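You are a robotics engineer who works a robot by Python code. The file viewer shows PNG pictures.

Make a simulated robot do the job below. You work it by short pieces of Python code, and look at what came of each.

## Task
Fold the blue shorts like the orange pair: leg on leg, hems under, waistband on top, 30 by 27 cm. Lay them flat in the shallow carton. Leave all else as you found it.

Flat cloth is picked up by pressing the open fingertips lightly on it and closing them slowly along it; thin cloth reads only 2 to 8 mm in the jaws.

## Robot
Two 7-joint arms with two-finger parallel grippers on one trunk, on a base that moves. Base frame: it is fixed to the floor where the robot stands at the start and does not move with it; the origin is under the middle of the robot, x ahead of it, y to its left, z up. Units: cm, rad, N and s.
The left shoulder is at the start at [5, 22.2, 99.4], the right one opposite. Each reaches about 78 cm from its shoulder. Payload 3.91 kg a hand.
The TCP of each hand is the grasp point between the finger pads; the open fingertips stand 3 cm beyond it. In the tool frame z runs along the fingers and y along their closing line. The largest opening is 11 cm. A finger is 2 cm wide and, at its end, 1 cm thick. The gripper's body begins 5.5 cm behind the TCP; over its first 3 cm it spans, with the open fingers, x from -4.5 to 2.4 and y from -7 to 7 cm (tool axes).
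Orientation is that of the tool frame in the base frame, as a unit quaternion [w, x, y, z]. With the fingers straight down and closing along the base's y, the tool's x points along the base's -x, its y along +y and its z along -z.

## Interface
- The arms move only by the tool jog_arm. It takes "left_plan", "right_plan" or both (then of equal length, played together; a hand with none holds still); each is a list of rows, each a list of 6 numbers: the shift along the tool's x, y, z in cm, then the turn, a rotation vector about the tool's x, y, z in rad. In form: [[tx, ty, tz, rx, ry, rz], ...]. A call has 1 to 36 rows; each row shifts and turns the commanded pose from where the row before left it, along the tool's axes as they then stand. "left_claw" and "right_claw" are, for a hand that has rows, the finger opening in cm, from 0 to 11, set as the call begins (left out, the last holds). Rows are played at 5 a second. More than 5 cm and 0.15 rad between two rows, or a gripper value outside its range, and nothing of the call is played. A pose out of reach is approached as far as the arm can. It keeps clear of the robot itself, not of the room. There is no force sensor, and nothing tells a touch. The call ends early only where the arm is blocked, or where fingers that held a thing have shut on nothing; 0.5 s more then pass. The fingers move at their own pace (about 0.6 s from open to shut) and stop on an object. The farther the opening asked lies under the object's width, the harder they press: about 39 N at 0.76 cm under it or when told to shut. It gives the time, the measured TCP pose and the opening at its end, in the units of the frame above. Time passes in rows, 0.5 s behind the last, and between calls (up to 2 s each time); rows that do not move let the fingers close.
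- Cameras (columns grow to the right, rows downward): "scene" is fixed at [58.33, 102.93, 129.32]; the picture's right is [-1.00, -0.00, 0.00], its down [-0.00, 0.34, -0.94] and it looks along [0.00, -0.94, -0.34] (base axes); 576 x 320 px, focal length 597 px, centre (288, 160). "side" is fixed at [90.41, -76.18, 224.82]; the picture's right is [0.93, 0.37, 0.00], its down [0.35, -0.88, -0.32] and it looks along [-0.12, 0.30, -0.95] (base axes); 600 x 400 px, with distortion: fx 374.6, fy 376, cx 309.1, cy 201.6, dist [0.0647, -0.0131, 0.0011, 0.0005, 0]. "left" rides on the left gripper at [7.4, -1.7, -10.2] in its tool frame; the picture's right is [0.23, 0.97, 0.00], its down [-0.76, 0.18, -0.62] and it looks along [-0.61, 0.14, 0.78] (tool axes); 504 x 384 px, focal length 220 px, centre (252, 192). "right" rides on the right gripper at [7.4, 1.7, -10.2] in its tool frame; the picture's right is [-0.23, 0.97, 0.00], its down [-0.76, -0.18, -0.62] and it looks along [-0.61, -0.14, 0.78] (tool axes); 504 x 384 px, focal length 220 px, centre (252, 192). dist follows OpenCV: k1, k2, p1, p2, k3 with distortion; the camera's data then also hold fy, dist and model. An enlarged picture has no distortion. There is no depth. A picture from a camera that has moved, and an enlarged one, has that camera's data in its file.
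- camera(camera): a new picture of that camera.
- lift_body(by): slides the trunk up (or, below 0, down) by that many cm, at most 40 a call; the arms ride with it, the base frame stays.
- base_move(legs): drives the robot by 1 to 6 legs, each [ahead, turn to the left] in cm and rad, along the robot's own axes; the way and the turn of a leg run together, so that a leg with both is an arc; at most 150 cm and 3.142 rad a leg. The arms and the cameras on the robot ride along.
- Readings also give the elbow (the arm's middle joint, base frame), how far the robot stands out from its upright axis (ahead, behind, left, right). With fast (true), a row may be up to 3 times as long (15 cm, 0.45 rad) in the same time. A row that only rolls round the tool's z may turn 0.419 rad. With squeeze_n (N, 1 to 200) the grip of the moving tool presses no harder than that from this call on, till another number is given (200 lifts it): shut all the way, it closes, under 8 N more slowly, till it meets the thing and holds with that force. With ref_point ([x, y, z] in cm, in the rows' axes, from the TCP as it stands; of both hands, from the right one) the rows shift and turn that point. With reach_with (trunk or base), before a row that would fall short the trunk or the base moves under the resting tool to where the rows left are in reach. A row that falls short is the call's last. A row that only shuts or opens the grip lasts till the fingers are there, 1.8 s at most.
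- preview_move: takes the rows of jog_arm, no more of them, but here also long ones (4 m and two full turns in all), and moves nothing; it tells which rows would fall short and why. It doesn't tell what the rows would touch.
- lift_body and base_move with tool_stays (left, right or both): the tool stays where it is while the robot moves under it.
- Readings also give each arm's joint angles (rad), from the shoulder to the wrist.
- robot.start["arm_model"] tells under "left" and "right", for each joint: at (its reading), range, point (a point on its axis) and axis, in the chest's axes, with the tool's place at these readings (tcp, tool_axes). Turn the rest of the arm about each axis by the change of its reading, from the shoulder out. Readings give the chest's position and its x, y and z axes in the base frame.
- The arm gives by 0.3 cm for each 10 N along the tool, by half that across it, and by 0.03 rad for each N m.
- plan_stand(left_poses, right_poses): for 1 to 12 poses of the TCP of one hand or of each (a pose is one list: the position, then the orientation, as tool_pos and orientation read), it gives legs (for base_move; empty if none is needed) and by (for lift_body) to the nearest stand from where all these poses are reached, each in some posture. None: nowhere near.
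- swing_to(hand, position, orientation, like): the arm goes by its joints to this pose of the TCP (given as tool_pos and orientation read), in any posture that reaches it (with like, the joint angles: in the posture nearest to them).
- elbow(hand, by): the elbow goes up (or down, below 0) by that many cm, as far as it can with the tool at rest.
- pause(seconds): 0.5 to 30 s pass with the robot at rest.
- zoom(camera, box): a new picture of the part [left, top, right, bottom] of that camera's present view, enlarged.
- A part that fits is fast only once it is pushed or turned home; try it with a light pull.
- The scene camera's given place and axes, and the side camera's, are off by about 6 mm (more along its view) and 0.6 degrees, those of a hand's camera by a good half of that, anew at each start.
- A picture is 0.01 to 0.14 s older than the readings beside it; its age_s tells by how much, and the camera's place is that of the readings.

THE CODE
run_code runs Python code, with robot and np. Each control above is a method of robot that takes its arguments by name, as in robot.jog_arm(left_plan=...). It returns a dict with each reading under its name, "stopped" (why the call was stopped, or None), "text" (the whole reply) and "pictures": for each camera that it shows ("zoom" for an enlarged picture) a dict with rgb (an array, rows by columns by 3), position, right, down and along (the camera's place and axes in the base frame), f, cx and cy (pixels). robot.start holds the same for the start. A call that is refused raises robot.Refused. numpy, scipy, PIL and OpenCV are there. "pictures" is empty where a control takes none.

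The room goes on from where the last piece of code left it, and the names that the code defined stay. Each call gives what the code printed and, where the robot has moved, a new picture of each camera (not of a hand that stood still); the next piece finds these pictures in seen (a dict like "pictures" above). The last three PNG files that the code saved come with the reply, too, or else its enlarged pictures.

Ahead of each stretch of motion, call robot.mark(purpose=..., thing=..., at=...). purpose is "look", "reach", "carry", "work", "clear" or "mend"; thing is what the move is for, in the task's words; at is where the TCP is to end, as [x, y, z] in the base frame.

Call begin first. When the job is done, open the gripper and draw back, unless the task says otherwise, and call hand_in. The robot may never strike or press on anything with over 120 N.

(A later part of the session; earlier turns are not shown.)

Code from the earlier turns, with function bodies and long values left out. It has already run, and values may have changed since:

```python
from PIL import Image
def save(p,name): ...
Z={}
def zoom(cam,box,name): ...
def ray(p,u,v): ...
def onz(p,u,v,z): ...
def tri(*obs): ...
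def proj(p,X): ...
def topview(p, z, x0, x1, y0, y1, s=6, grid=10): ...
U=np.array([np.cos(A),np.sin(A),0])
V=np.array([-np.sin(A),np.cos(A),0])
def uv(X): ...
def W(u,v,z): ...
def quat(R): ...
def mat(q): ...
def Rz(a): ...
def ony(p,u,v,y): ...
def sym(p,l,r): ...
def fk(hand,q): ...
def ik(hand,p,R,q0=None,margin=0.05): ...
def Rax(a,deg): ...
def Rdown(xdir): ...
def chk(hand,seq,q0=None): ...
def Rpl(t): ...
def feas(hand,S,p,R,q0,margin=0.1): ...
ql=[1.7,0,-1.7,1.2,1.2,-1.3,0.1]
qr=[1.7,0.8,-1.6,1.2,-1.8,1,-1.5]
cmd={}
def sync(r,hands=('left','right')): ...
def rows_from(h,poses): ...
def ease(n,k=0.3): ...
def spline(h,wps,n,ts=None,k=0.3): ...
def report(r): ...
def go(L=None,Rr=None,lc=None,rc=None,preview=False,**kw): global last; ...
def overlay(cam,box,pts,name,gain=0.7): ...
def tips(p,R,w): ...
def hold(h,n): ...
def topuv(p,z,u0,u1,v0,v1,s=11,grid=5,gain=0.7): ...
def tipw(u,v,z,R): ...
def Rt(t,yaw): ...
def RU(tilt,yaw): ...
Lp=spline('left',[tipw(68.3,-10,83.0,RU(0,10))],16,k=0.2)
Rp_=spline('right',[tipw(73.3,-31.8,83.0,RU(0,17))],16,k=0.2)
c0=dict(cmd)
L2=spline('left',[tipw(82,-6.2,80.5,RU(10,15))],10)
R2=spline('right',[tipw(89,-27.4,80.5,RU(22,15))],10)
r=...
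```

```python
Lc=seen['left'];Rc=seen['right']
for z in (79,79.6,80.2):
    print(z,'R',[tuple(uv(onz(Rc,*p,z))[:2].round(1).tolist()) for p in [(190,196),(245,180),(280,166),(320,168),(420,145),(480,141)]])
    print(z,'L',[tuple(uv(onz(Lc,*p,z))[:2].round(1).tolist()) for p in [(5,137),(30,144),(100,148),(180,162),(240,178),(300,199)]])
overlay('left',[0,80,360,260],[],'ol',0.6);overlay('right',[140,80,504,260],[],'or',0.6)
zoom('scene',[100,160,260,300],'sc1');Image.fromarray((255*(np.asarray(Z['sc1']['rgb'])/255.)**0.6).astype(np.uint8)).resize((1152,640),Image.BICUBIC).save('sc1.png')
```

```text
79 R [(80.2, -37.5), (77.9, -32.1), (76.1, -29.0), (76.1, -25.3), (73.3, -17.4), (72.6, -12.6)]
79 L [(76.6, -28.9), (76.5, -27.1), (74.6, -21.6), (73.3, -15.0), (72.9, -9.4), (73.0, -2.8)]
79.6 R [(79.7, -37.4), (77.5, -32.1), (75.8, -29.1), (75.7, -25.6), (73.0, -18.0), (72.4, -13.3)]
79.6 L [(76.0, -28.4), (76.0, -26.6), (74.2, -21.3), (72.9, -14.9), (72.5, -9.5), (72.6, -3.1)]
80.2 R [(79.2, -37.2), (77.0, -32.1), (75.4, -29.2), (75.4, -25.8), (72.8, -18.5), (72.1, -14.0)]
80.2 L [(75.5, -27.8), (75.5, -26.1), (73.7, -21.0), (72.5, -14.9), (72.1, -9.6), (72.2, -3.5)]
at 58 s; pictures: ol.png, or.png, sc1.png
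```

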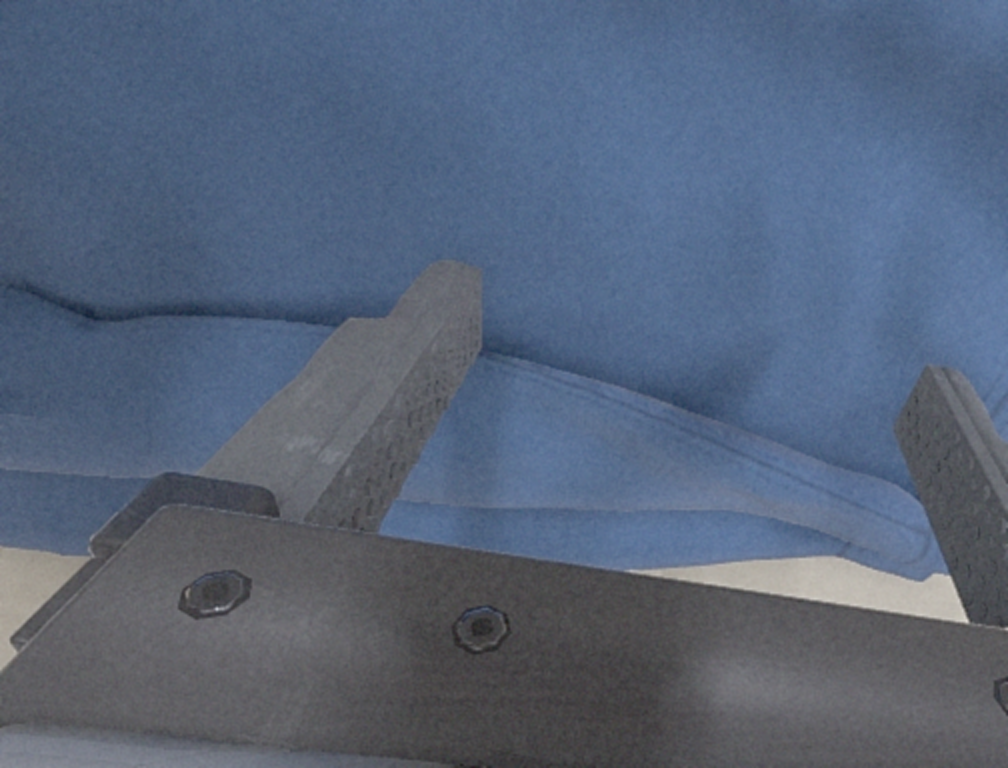

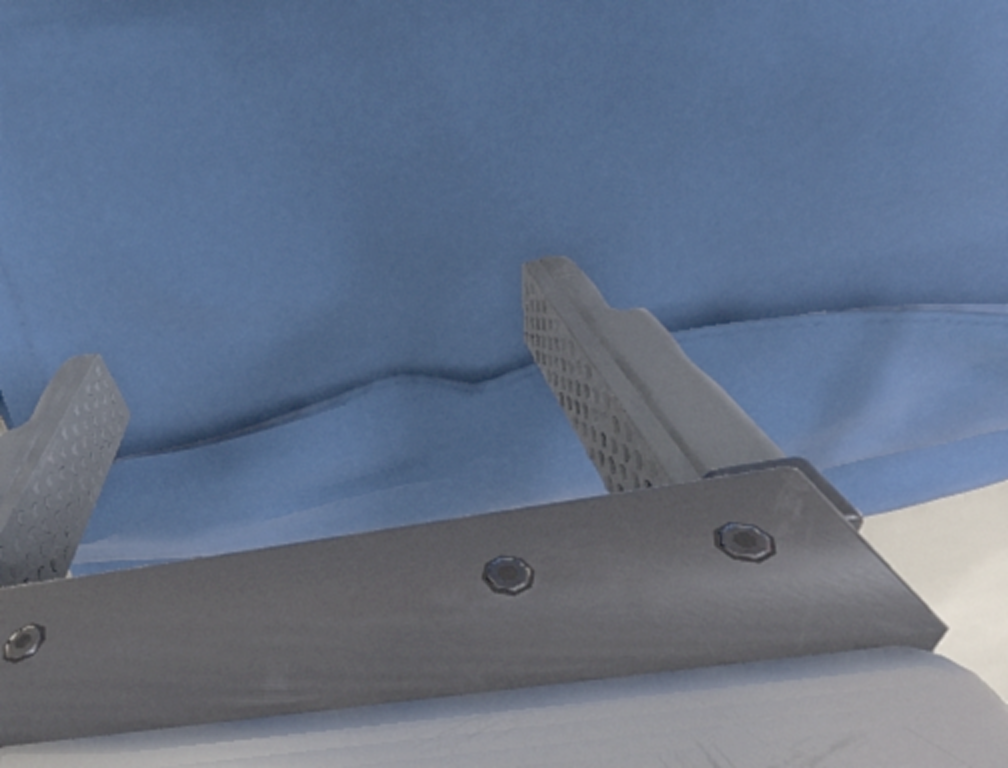

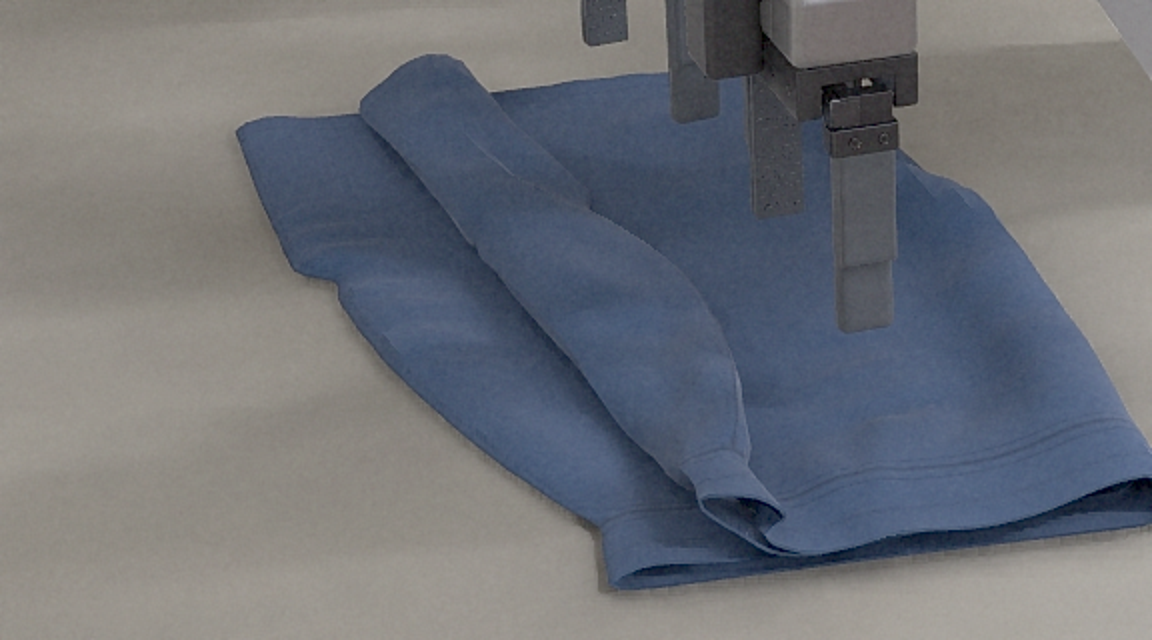

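```python
Lp=spline('left',[tipw(69.6,-9.8,79.2,RU(0,10)),tipw(74.5,-8.7,79.2,RU(0,12)),tipw(78.8,-7.6,79.6,RU(0,14))],14,ts=[0.3,0.68,1],k=0.2)
Rp_=spline('right',[tipw(74.4,-31.5,79.2,RU(0,17)),tipw(80,-29.9,79.2,RU(0,17)),tipw(84.8,-28.5,79.7,RU(9,16))],14,ts=[0.3,0.68,1],k=0.2)
r=go(Lp,Rp_,preview=True)
if 'every row' in r['text']:
    robot.mark(purpose='mend',thing='blue shorts (stroke the rolled edge open)',at=[float(x) for x in Rp_[-1][0]])
    r=go(Lp,Rp_)
    zoom('scene',[80,150,340,310],'sc1');Image.fromarray((255*(np.asarray(Z['sc1']['rgb'])/255.)**0.6).astype(np.uint8)).resize((1152,640),Image.BICUBIC).save('sc1.png')
```

```text
left_plan 14 max step 1.37 cm 0.011 rad
right_plan 14 max step 1.63 cm 0.052 rad
every row is in reach
left_plan 14 max step 1.37 cm 0.011 rad
right_plan 14 max step 1.63 cm 0.052 rad
left uvz [78.86 -7.62 82.72] cmd [78.8 -7.6 82.6] rot err 0.2 w 10.02 q [1.621, 0.693, -1.988, 1.353, 1.7, -1.203, 0.833] elbow [ 55.36   5.83 111.8 ]
right uvz [ 84.35 -28.61  82.66] cmd [ 84.35 -28.63  82.66] rot err 0.1 w 10.03 q [1.461, -0.136, -1.808, 0.717, -1.569, 1.215, -2.503] elbow [ 62.21 -49.98 107.8 ]
t 61.2 base [ 27.77 -35.11] 2.2 chest [ 27.7  -34.96 111.42] stopped None
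at 61 s; pictures: scene, right, left, side, sc1.png
```

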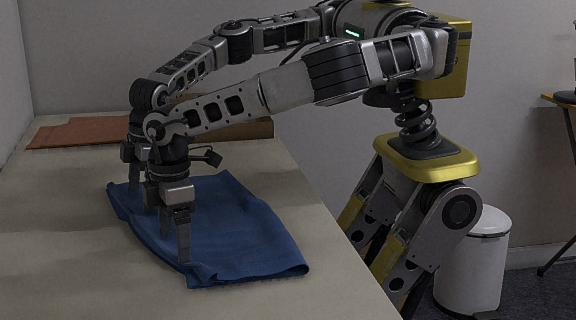

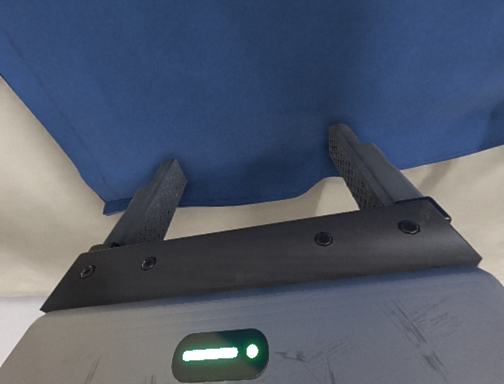

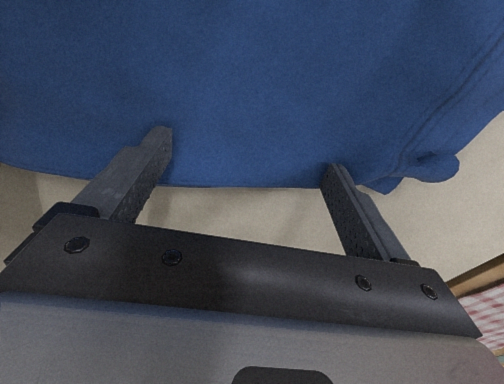

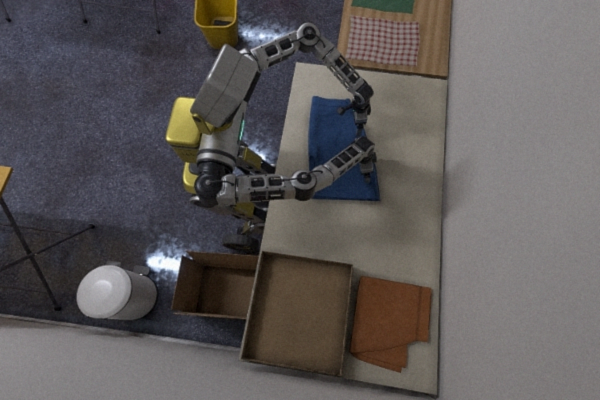

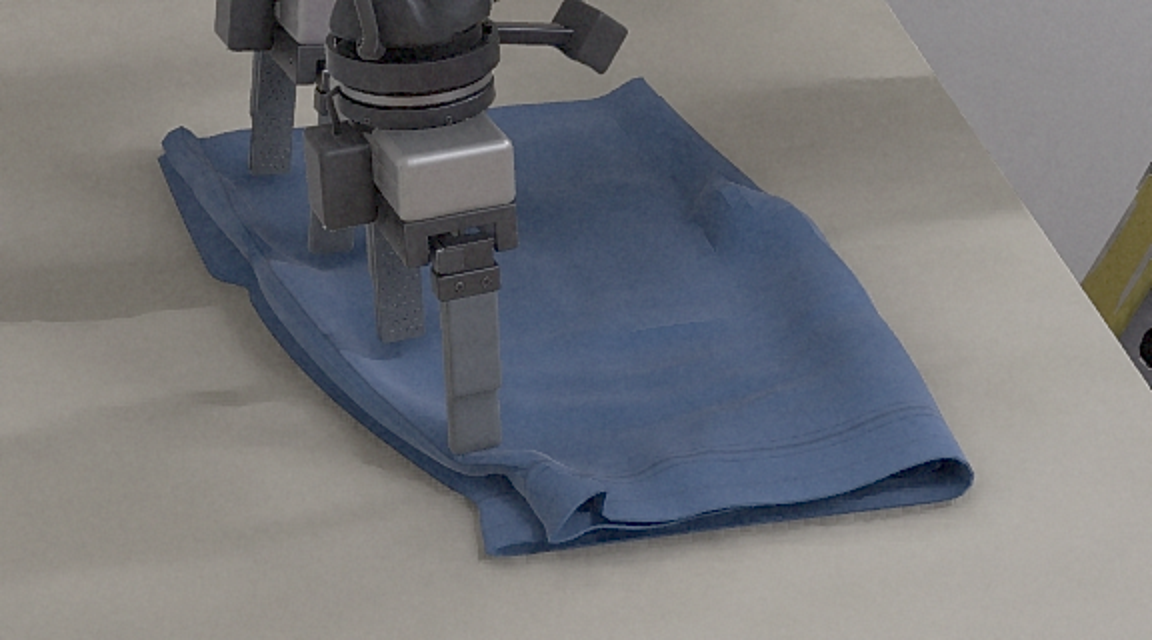

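```python
overlay('left',[330,80,504,230],[],'ol',0.6)
zoom('scene',[160,240,256,294],'sc1');Image.fromarray((255*(np.asarray(Z['sc1']['rgb'])/255.)**0.6).astype(np.uint8)).resize((1152,640),Image.BICUBIC).save('sc1.png')
zoom('side',[290,80,410,215],'s1');Image.fromarray(topuv(Z['s1'],79.3,45,100,-55,15,13)).save('t1.png')
```

```text
at 61 s; pictures: sc1.png, s1.png, t1.png
```

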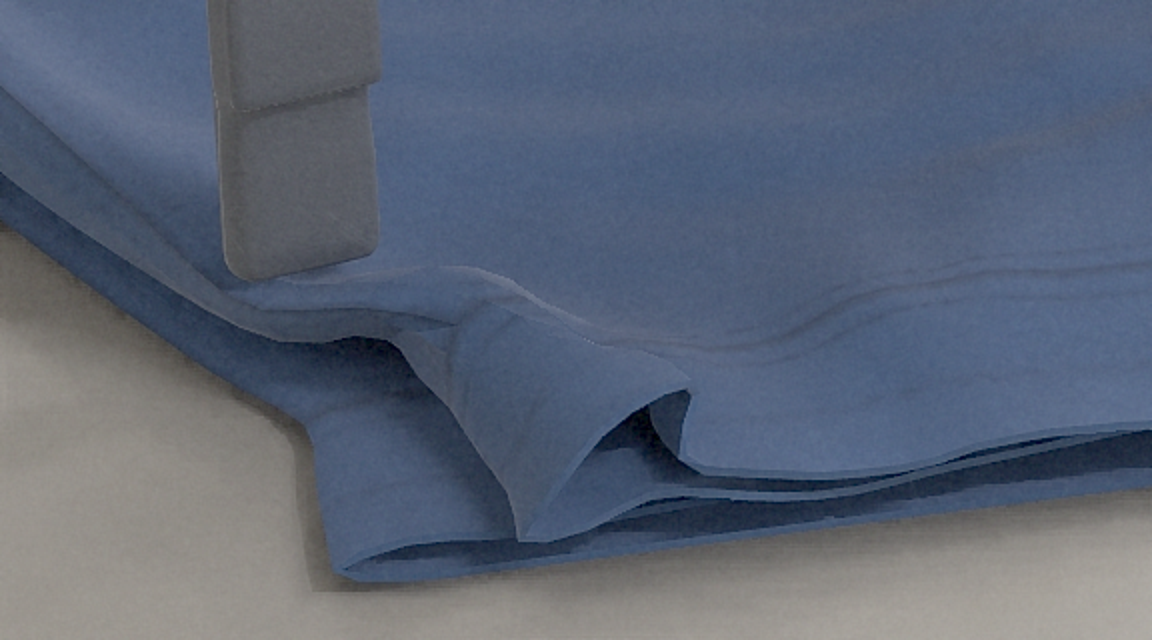

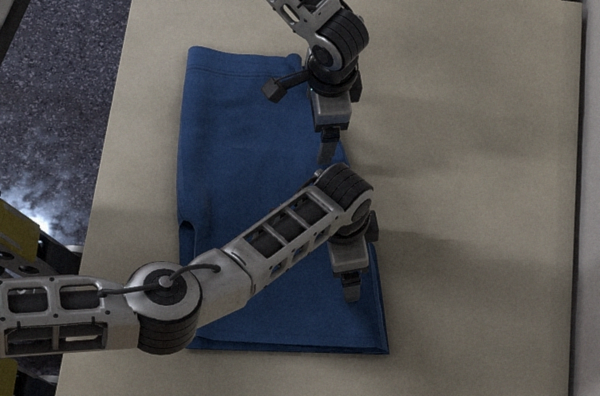

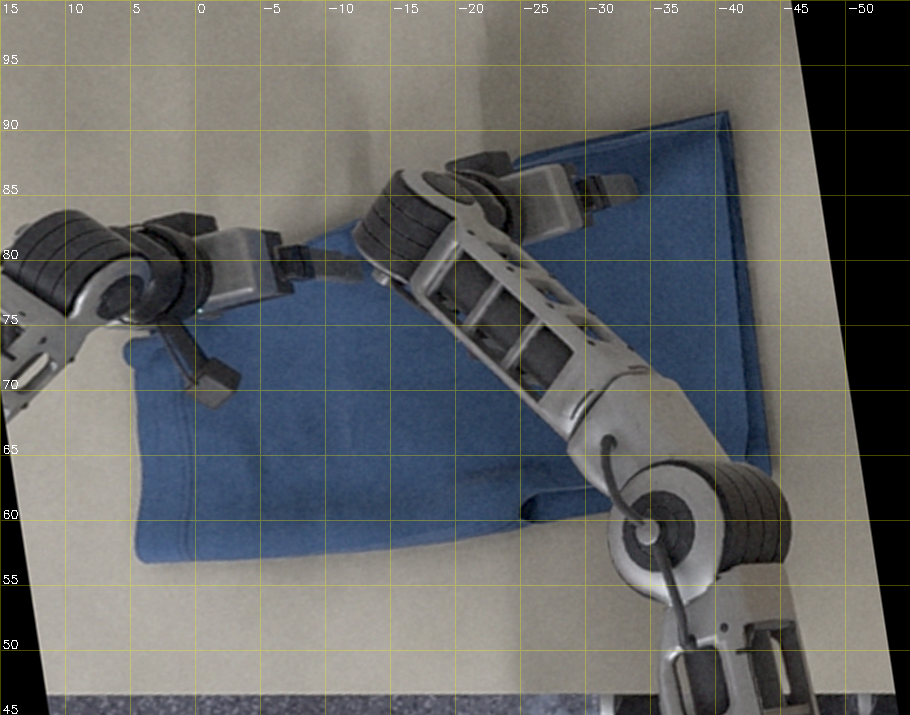

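```python
def Rplace(ft,st): return Rax(V,-ft)@Rz(-np.pi/2)@Rax(V,-st)@Rdown(-U)
def f2(hand,S,tip,R,q0):
    e,d,j=feas(hand,S,W(*tip)-3*R[:,2],R,q0,0.04);return '%.1f/%.0f/%.2f'%(e,d,j)
for lift in (12,2):
 for sh in(-22,-30,-37,-44):
  for st in (15,28):
    S_=(27.7,-35,sh,lift)
    print(lift,sh,st,'L',f2('left',S_,(79,-76.5,103),Rplace(45,st),ql),f2('left',S_,(68,-76.5,91),Rplace(35,st),ql),f2('left',S_,(57,-76.5,80.5),Rplace(35,st),ql),f2('left',S_,(57,-76.5,80.5),Rplace(20,st),ql),'| R',f2('right',S_,(79,-95.5,103),Rplace(45,st),qr),f2('right',S_,(57,-95.5,80.5),Rplace(35,st),qr))
```

```text
12 -22 15 L 3.2/56/-0.36 3.3/53/-0.36 5.7/50/-0.36 4.5/51/-0.36 | R 0.0/52/0.84 0.0/41/1.43
12 -22 28 L 0.0/56/-0.36 0.0/53/-0.36 2.3/50/-0.36 1.2/51/-0.36 | R 0.0/50/0.81 0.0/38/1.38
12 -30 15 L 0.0/57/-0.36 0.0/54/-0.36 2.6/51/-0.36 1.2/53/-0.36 | R 0.0/55/0.56 0.0/43/1.20
12 -30 28 L 0.0/53/-0.12 0.0/50/-0.17 0.0/50/-0.36 0.0/50/-0.27 | R 0.0/53/0.55 0.0/41/1.16
12 -37 15 L 0.0/54/-0.12 0.0/52/-0.18 0.0/52/-0.36 0.0/52/-0.28 | R 0.0/57/0.27 0.0/45/0.99
12 -37 28 L 0.0/50/0.08 0.0/48/-0.00 0.0/48/-0.24 0.0/48/-0.12 | R 0.0/56/0.30 0.0/43/0.96
12 -44 15 L 0.0/52/0.08 0.0/49/-0.00 0.0/50/-0.25 0.0/50/-0.12 | R 1.1/59/-0.07 0.0/48/0.79
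12 -44 28 L 0.0/48/0.27 0.0/45/0.16 0.0/46/-0.10 0.0/46/0.03 | R 0.0/58/-0.05 0.0/46/0.76
2 -22 15 L 4.2/56/-0.36 3.4/53/-0.36 5.7/48/-0.36 4.4/50/-0.36 | R 0.0/54/0.74 0.0/39/1.51
2 -22 28 L 0.9/57/-0.36 0.0/53/-0.35 2.3/48/-0.36 1.0/50/-0.36 | R 0.0/52/0.74 0.0/36/1.48
2 -30 15 L 1.1/58/-0.36 0.0/54/-0.36 2.5/50/-0.36 1.0/52/-0.36 | R 0.0/57/0.44 0.0/41/1.27
2 -30 28 L 0.0/55/-0.17 0.0/50/-0.16 0.0/48/-0.34 0.0/48/-0.25 | R 0.0/55/0.47 0.0/38/1.23
2 -37 15 L 0.0/56/-0.20 0.0/52/-0.18 0.0/51/-0.36 0.0/51/-0.25 | R 0.5/59/0.06 0.0/43/1.05
2 -37 28 L 0.0/52/0.04 0.0/48/0.01 0.0/46/-0.20 0.0/46/-0.10 | R 0.0/58/0.18 0.0/41/1.03
2 -44 15 L 0.0/54/0.03 0.0/50/0.00 0.0/48/-0.21 0.0/48/-0.09 | R 2.6/59/-0.07 0.0/46/0.84
2 -44 28 L 0.0/50/0.23 0.0/45/0.17 0.0/44/-0.06 0.0/44/0.06 | R 1.2/59/-0.14 0.0/43/0.82
at 61 s; pictures: none, as the robot has not moved
```

```python
Lp=spline('left',[tipw(76.5,-5.5,83.2,RU(0,10)),tipw(69.5,0.8,83.0,RU(0,4)),tipw(68.8,1.5,79.5,RU(0,3)),tipw(73,1.6,79.45,RU(0,3)),tipw(76.5,1.7,79.8,RU(0,3)),tipw(78,1.2,83.5,RU(0,3))],24,ts=[0.15,0.38,0.52,0.7,0.86,1],k=0.12)
Rp_=spline('right',[tipw(84.8,-27.8,83,RU(12,13)),tipw(83.5,-22.3,83.5,RU(22,3))],12,ts=[0.4,1])
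Rp_+= [Rp_[-1]]*12
r=go(Lp,Rp_,preview=True)
if 'every row' in r['text']:
    robot.mark(purpose='mend',thing='blue shorts (stroke the waistband corner flat)',at=[float(x) for x in Lp[-1][0]])
    r=go(Lp,Rp_,lc=2,rc=7)
    zoom('scene',[80,150,340,310],'sc1');Image.fromarray((255*(np.asarray(Z['sc1']['rgb'])/255.)**0.6).astype(np.uint8)).resize((1152,640),Image.BICUBIC).save('sc1.png')
    zoom('side',[290,80,410,215],'s1');Image.fromarray(topuv(Z['s1'],79.3,45,100,-55,15,13)).save('t1.png')
```

```text
left_plan 24 max step 2.44 cm 0.026 rad
right_plan 24 max step 1.38 cm 0.053 rad
every row is in reach
left_plan 24 max step 2.44 cm 0.026 rad
right_plan 24 max step 1.38 cm 0.053 rad
left uvz [78.05  1.24 86.62] cmd [78.   1.2 86.5] rot err 0.3 w 2.02 q [1.698, 0.876, -1.976, 1.332, 1.73, -1.295, 0.44] elbow [ 51.58   9.81 113.2 ]
right uvz [ 82.31 -22.34  86.32] cmd [ 82.38 -22.36  86.28] rot err 0.2 w 7.02 q [1.564, -0.23, -1.881, 0.895, -1.745, 1.168, -1.939] elbow [ 61.7  -47.39 110.5 ]
t 66.4 base [ 27.77 -35.11] 2.2 chest [ 27.7  -34.96 111.34] stopped None
at 66 s; pictures: scene, right, left, side, sc1.png, s1.png, t1.png
```

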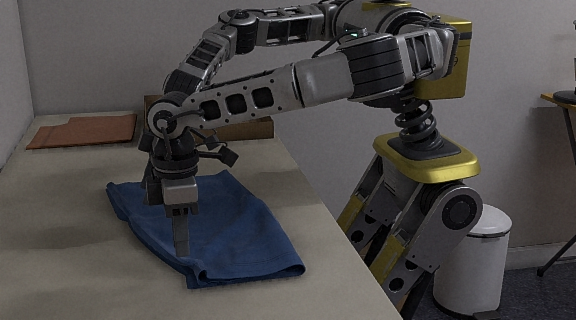

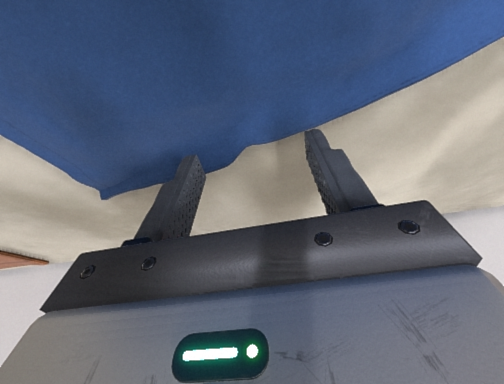

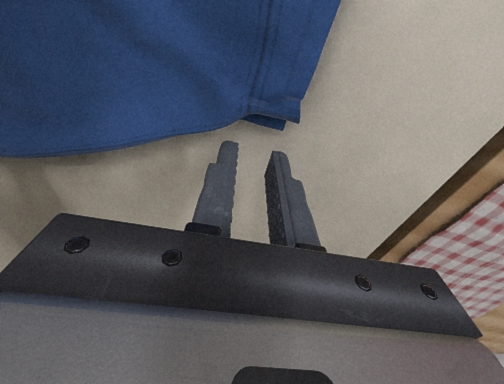

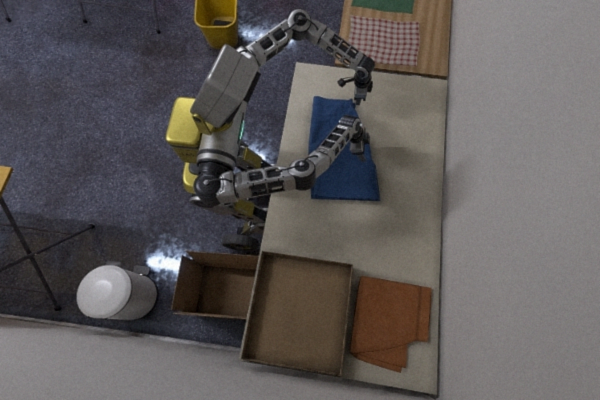

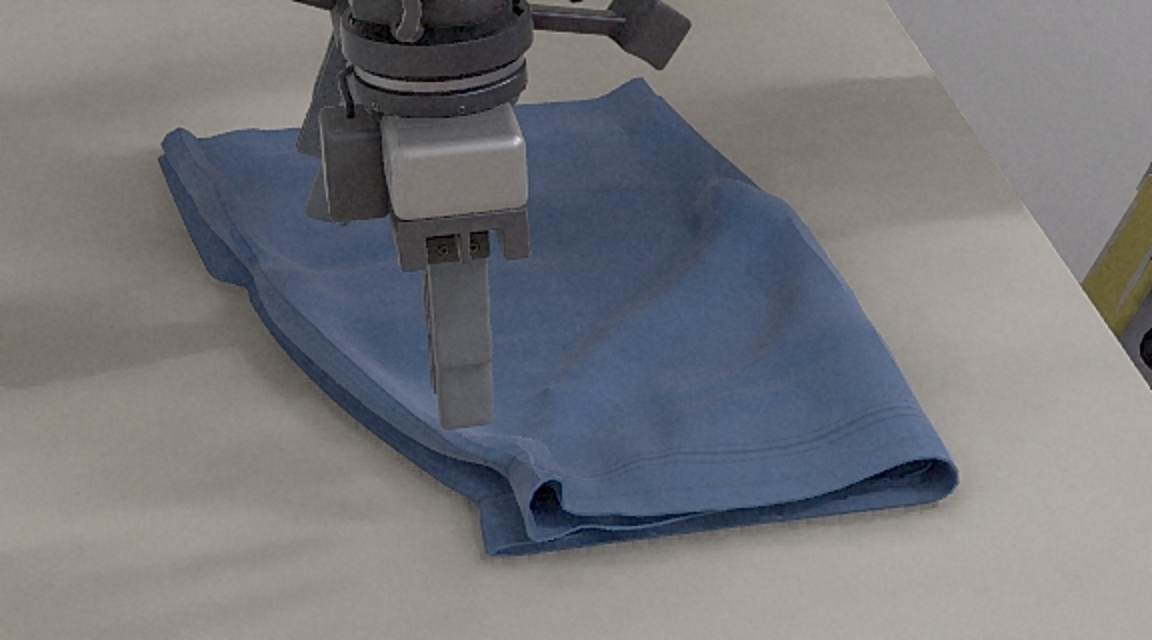

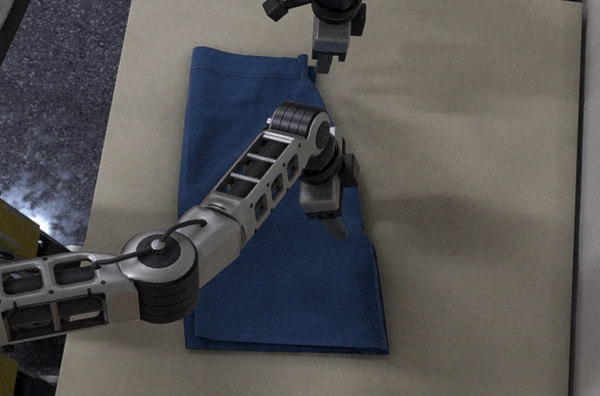

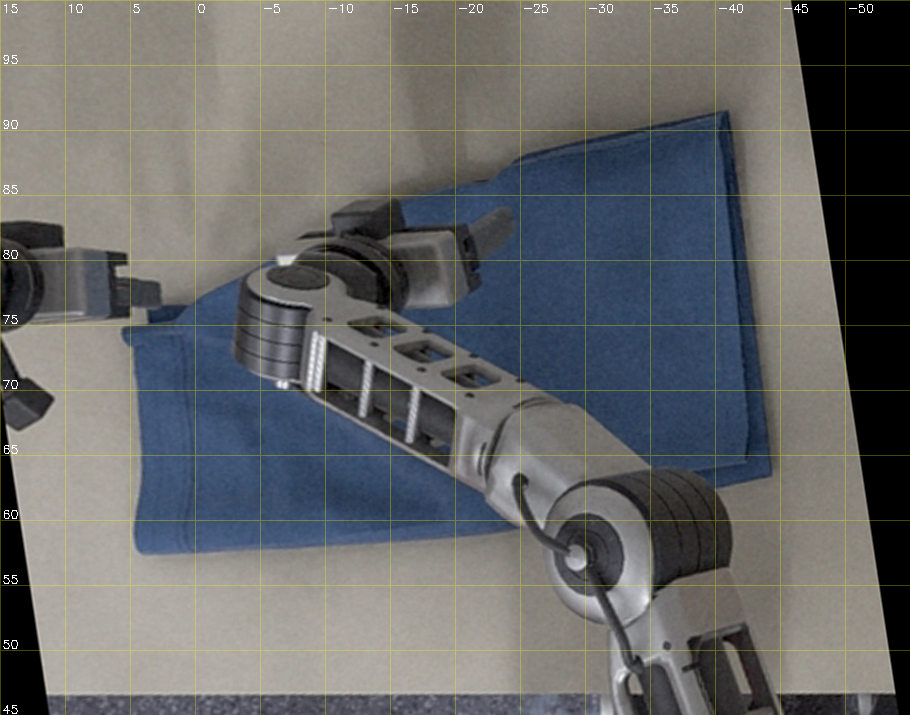

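```python
Lp=spline('left',[tipw(68,-7,84.5,RU(10,4)),tipw(64.5,-23.6,83.0,RU(22,4))],12,ts=[0.45,1])
r=go(Lp,None,preview=True)
if 'every row' in r['text']:
    robot.mark(purpose='reach',thing='blue shorts (second fold line)',at=[float(x) for x in tipw(64.5,-23.6,78.6,RU(22,4))[0]])
    r=go(Lp,None,lc=7)
    overlay('left',[100,0,400,230],tips(*tipw(64.5,-23.6,79,RU(22,4)),7),'ol',0.6)
    overlay('right',[100,30,400,260],tips(*tipw(83.5,-22.1,79,RU(22,4)),7),'or',0.6)
```

```text
left_plan 12 max step 3.75 cm 0.046 rad
every row is in reach
left_plan 12 max step 3.75 cm 0.046 rad
left uvz [ 63.49 -23.68  85.85] cmd [ 63.38 -23.68  85.78] rot err 0.1 w 7.02 q [1.667, 0.576, -1.99, 2.274, 1.002, -1.33, 1.857] elbow [ 57.26   3.01 113.1 ]
right uvz [ 82.31 -22.33  86.32] cmd [ 82.38 -22.36  86.28] rot err 0.2 w 7.02 q [1.562, -0.232, -1.883, 0.894, -1.747, 1.166, -1.937] elbow [ 61.72 -47.29 110.6 ]
t 69.2 base [ 27.77 -35.11] 2.2 chest [ 27.7  -34.95 111.46] stopped None
at 69 s; pictures: scene, left, side, ol.png, or.png
```

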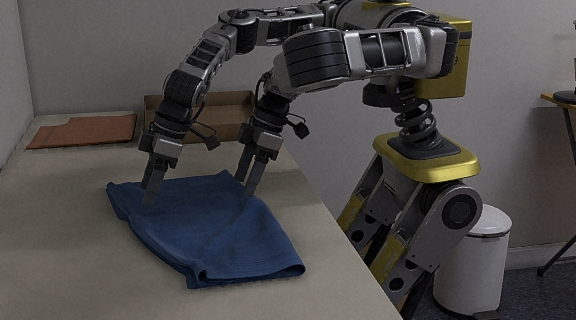

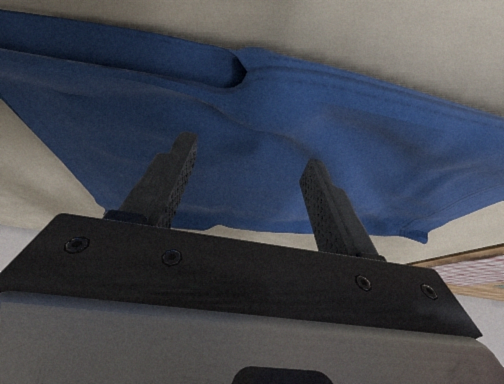

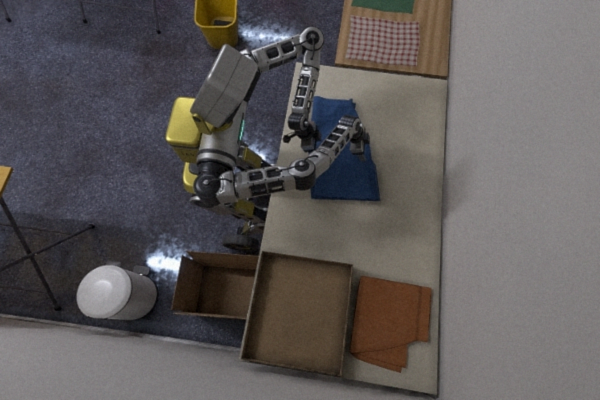

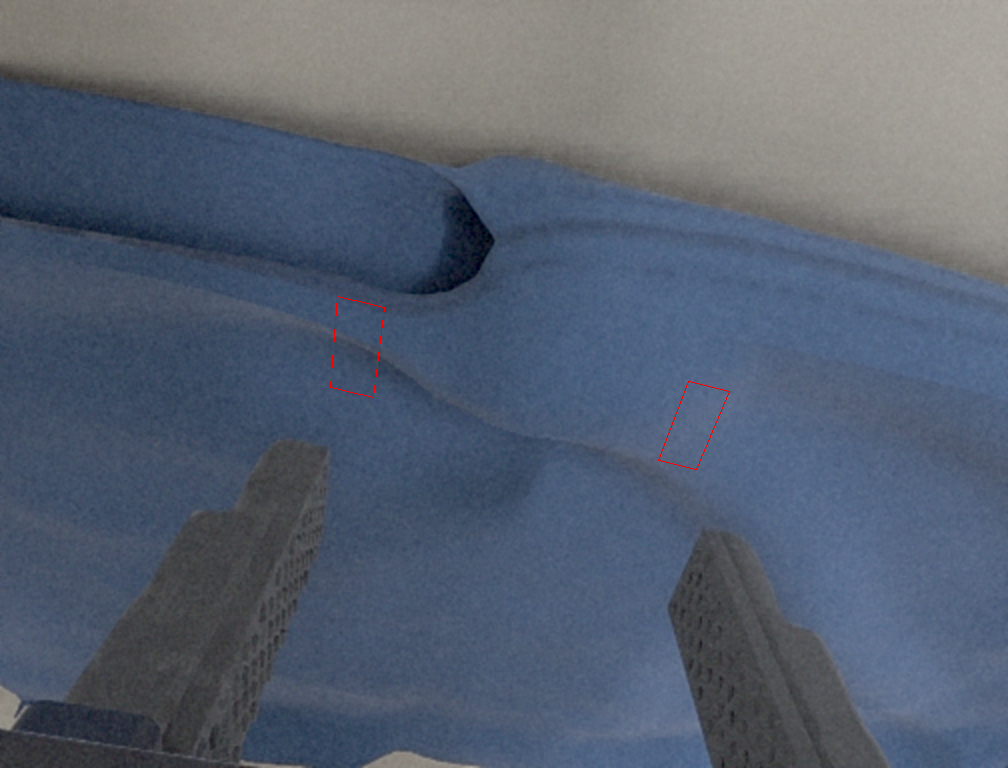

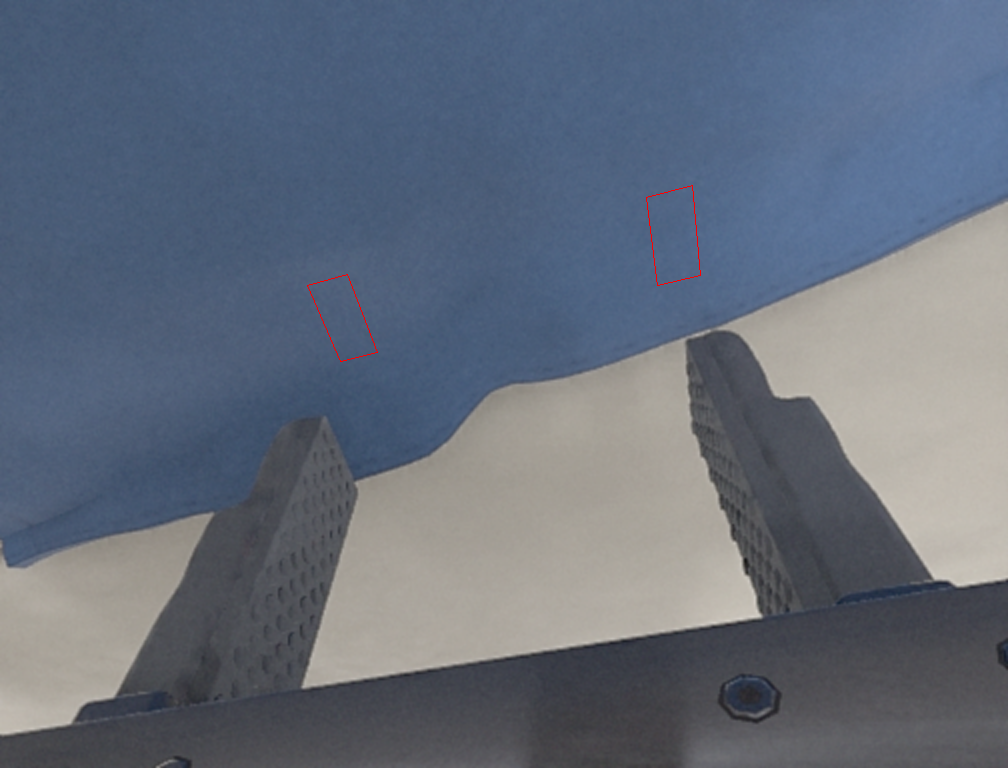

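```python
Lp=spline('left',[tipw(65.4,-23.55,78.65,RU(22,4))],7)
Rp_=spline('right',[tipw(83.9,-22.1,78.65,RU(22,4))],7)
r=go(Lp,Rp_,preview=True)
if 'every row' in r['text']:
    r=go(Lp,Rp_)
```

```text
left_plan 7 max step 0.91 cm 0.000 rad
right_plan 7 max step 0.99 cm 0.004 rad
every row is in reach
left_plan 7 max step 0.91 cm 0.000 rad
right_plan 7 max step 0.99 cm 0.004 rad
left uvz [ 64.29 -23.61  81.62] cmd [ 64.28 -23.63  81.43] rot err 0.1 w 7.02 q [1.588, 0.55, -2.058, 2.194, 0.892, -1.265, 1.868] elbow [ 57.72   2.39 110.7 ]
right uvz [ 82.74 -22.12  81.62] cmd [ 82.78 -22.18  81.43] rot err 0.1 w 7.02 q [1.459, -0.279, -1.923, 0.771, -1.777, 1.087, -1.99] elbow [ 61.   -45.99 107.4 ]
t 71.0 base [ 27.77 -35.11] 2.2 chest [ 27.65 -34.97 111.24] stopped None
at 71 s; pictures: scene, right, left, side
```

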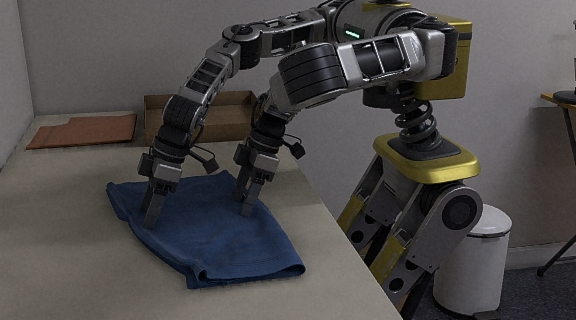

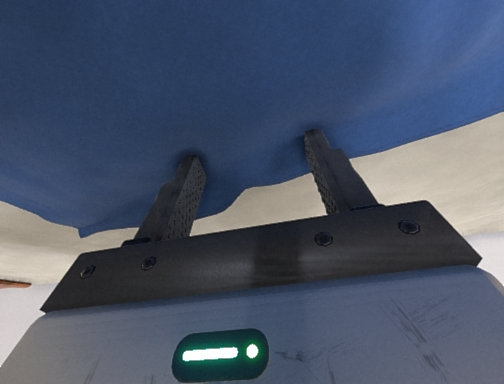

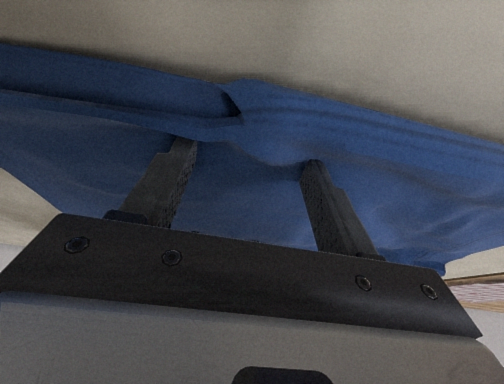

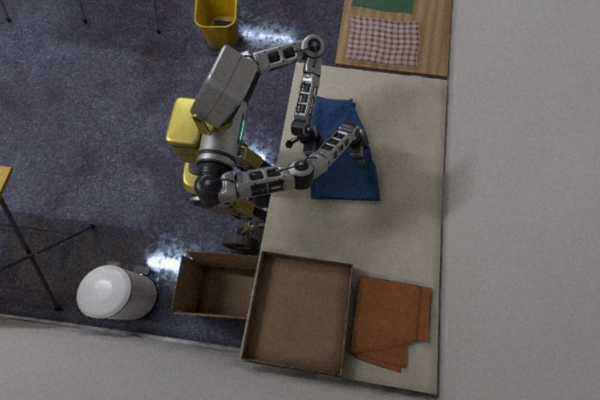

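```python
robot.mark(purpose='work',thing='blue shorts (pinch the fold line)',at=[float(x) for x in cmd['right'][0]])
r=go(hold('left',1),hold('right',1),lc=0,rc=0,squeeze_n=7)
overlay('left',[130,20,370,230],[],'ol',0.55)
overlay('right',[130,50,370,260],[],'or',0.55)
zoom('scene',[80,150,340,310],'sc1');Image.fromarray((255*(np.asarray(Z['sc1']['rgb'])/255.)**0.6).astype(np.uint8)).resize((1152,640),Image.BICUBIC).save('sc1.png')
```

```text
left_plan 1 max step 0.00 cm 0.000 rad
right_plan 1 max step 0.00 cm 0.000 rad
left uvz [ 64.27 -23.61  81.61] cmd [ 64.28 -23.63  81.43] rot err 0.2 w 1.39 q [1.583, 0.55, -2.054, 2.196, 0.887, -1.272, 1.871] elbow [ 57.72   2.39 110.6 ]
right uvz [ 82.79 -22.12  81.6 ] cmd [ 82.78 -22.18  81.43] rot err 0.5 w 1.57 q [1.461, -0.272, -1.925, 0.784, -1.784, 1.079, -1.986] elbow [ 61.05 -46.21 107.5 ]
t 75.6 base [ 27.77 -35.11] 2.2 chest [ 27.65 -34.96 111.23] stopped None
at 76 s; pictures: scene, right, left, side, ol.png, or.png, sc1.png
```

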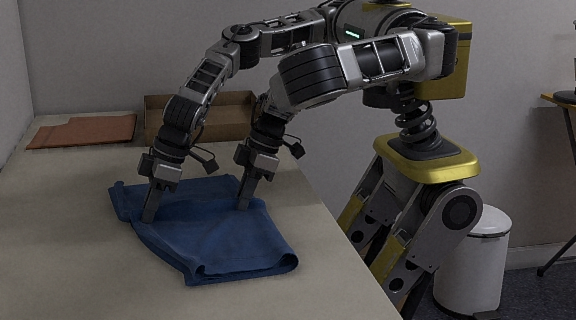

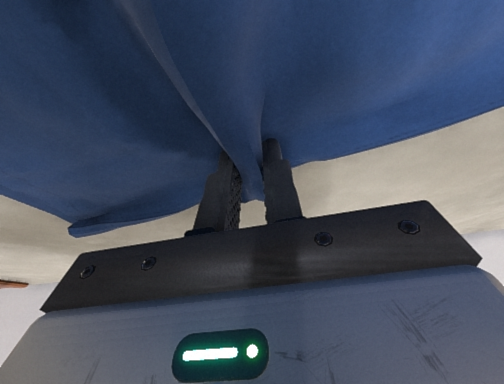

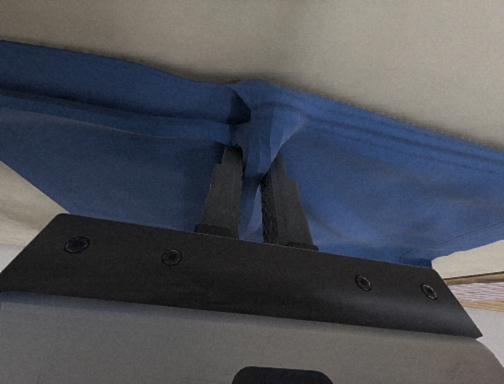

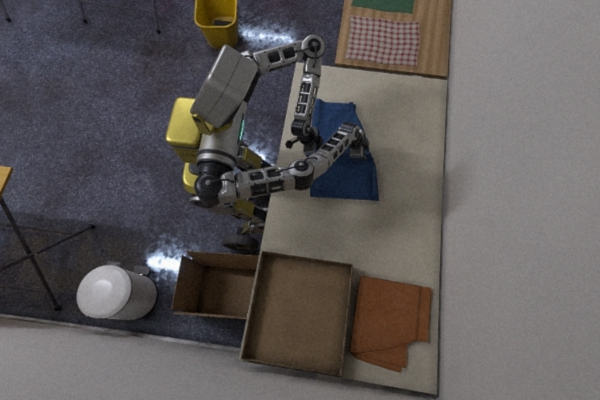

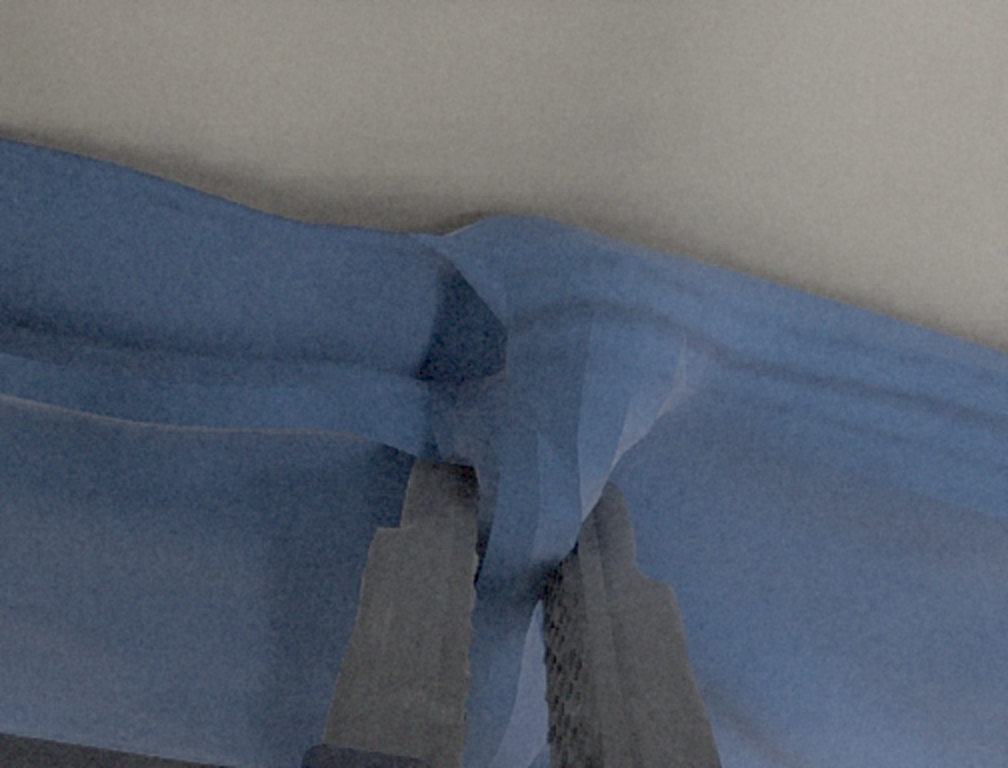

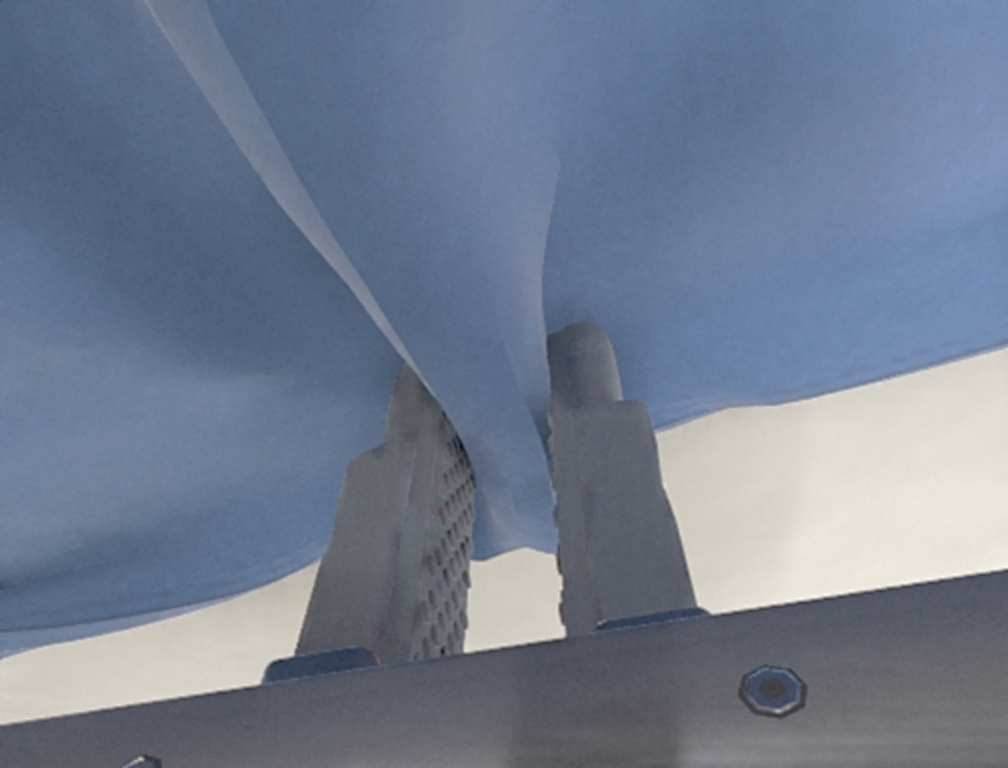

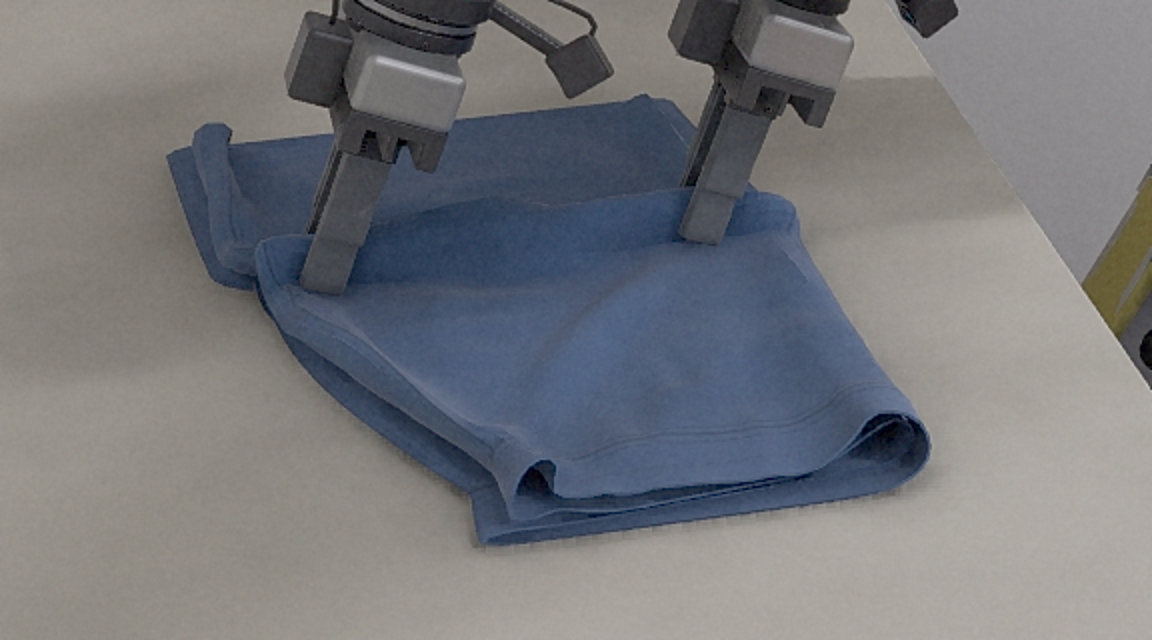

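```python
zoom('side',[290,80,410,215],'s1');Image.fromarray(topuv(Z['s1'],79.3,45,100,-55,15,13)).save('t1.png')
zoom('scene',[100,170,196,250],'sc2');Image.fromarray((255*(np.asarray(Z['sc2']['rgb'])/255.)**0.6).astype(np.uint8)).resize((1152,640),Image.BICUBIC).save('sc2.png')
Image.fromarray((255*(np.asarray(Z['s1']['rgb'])/255.)**0.6).astype(np.uint8)).resize((1200,792),Image.BICUBIC).save('s1.png')
```

```text
at 76 s; pictures: t1.png, sc2.png, s1.png
```

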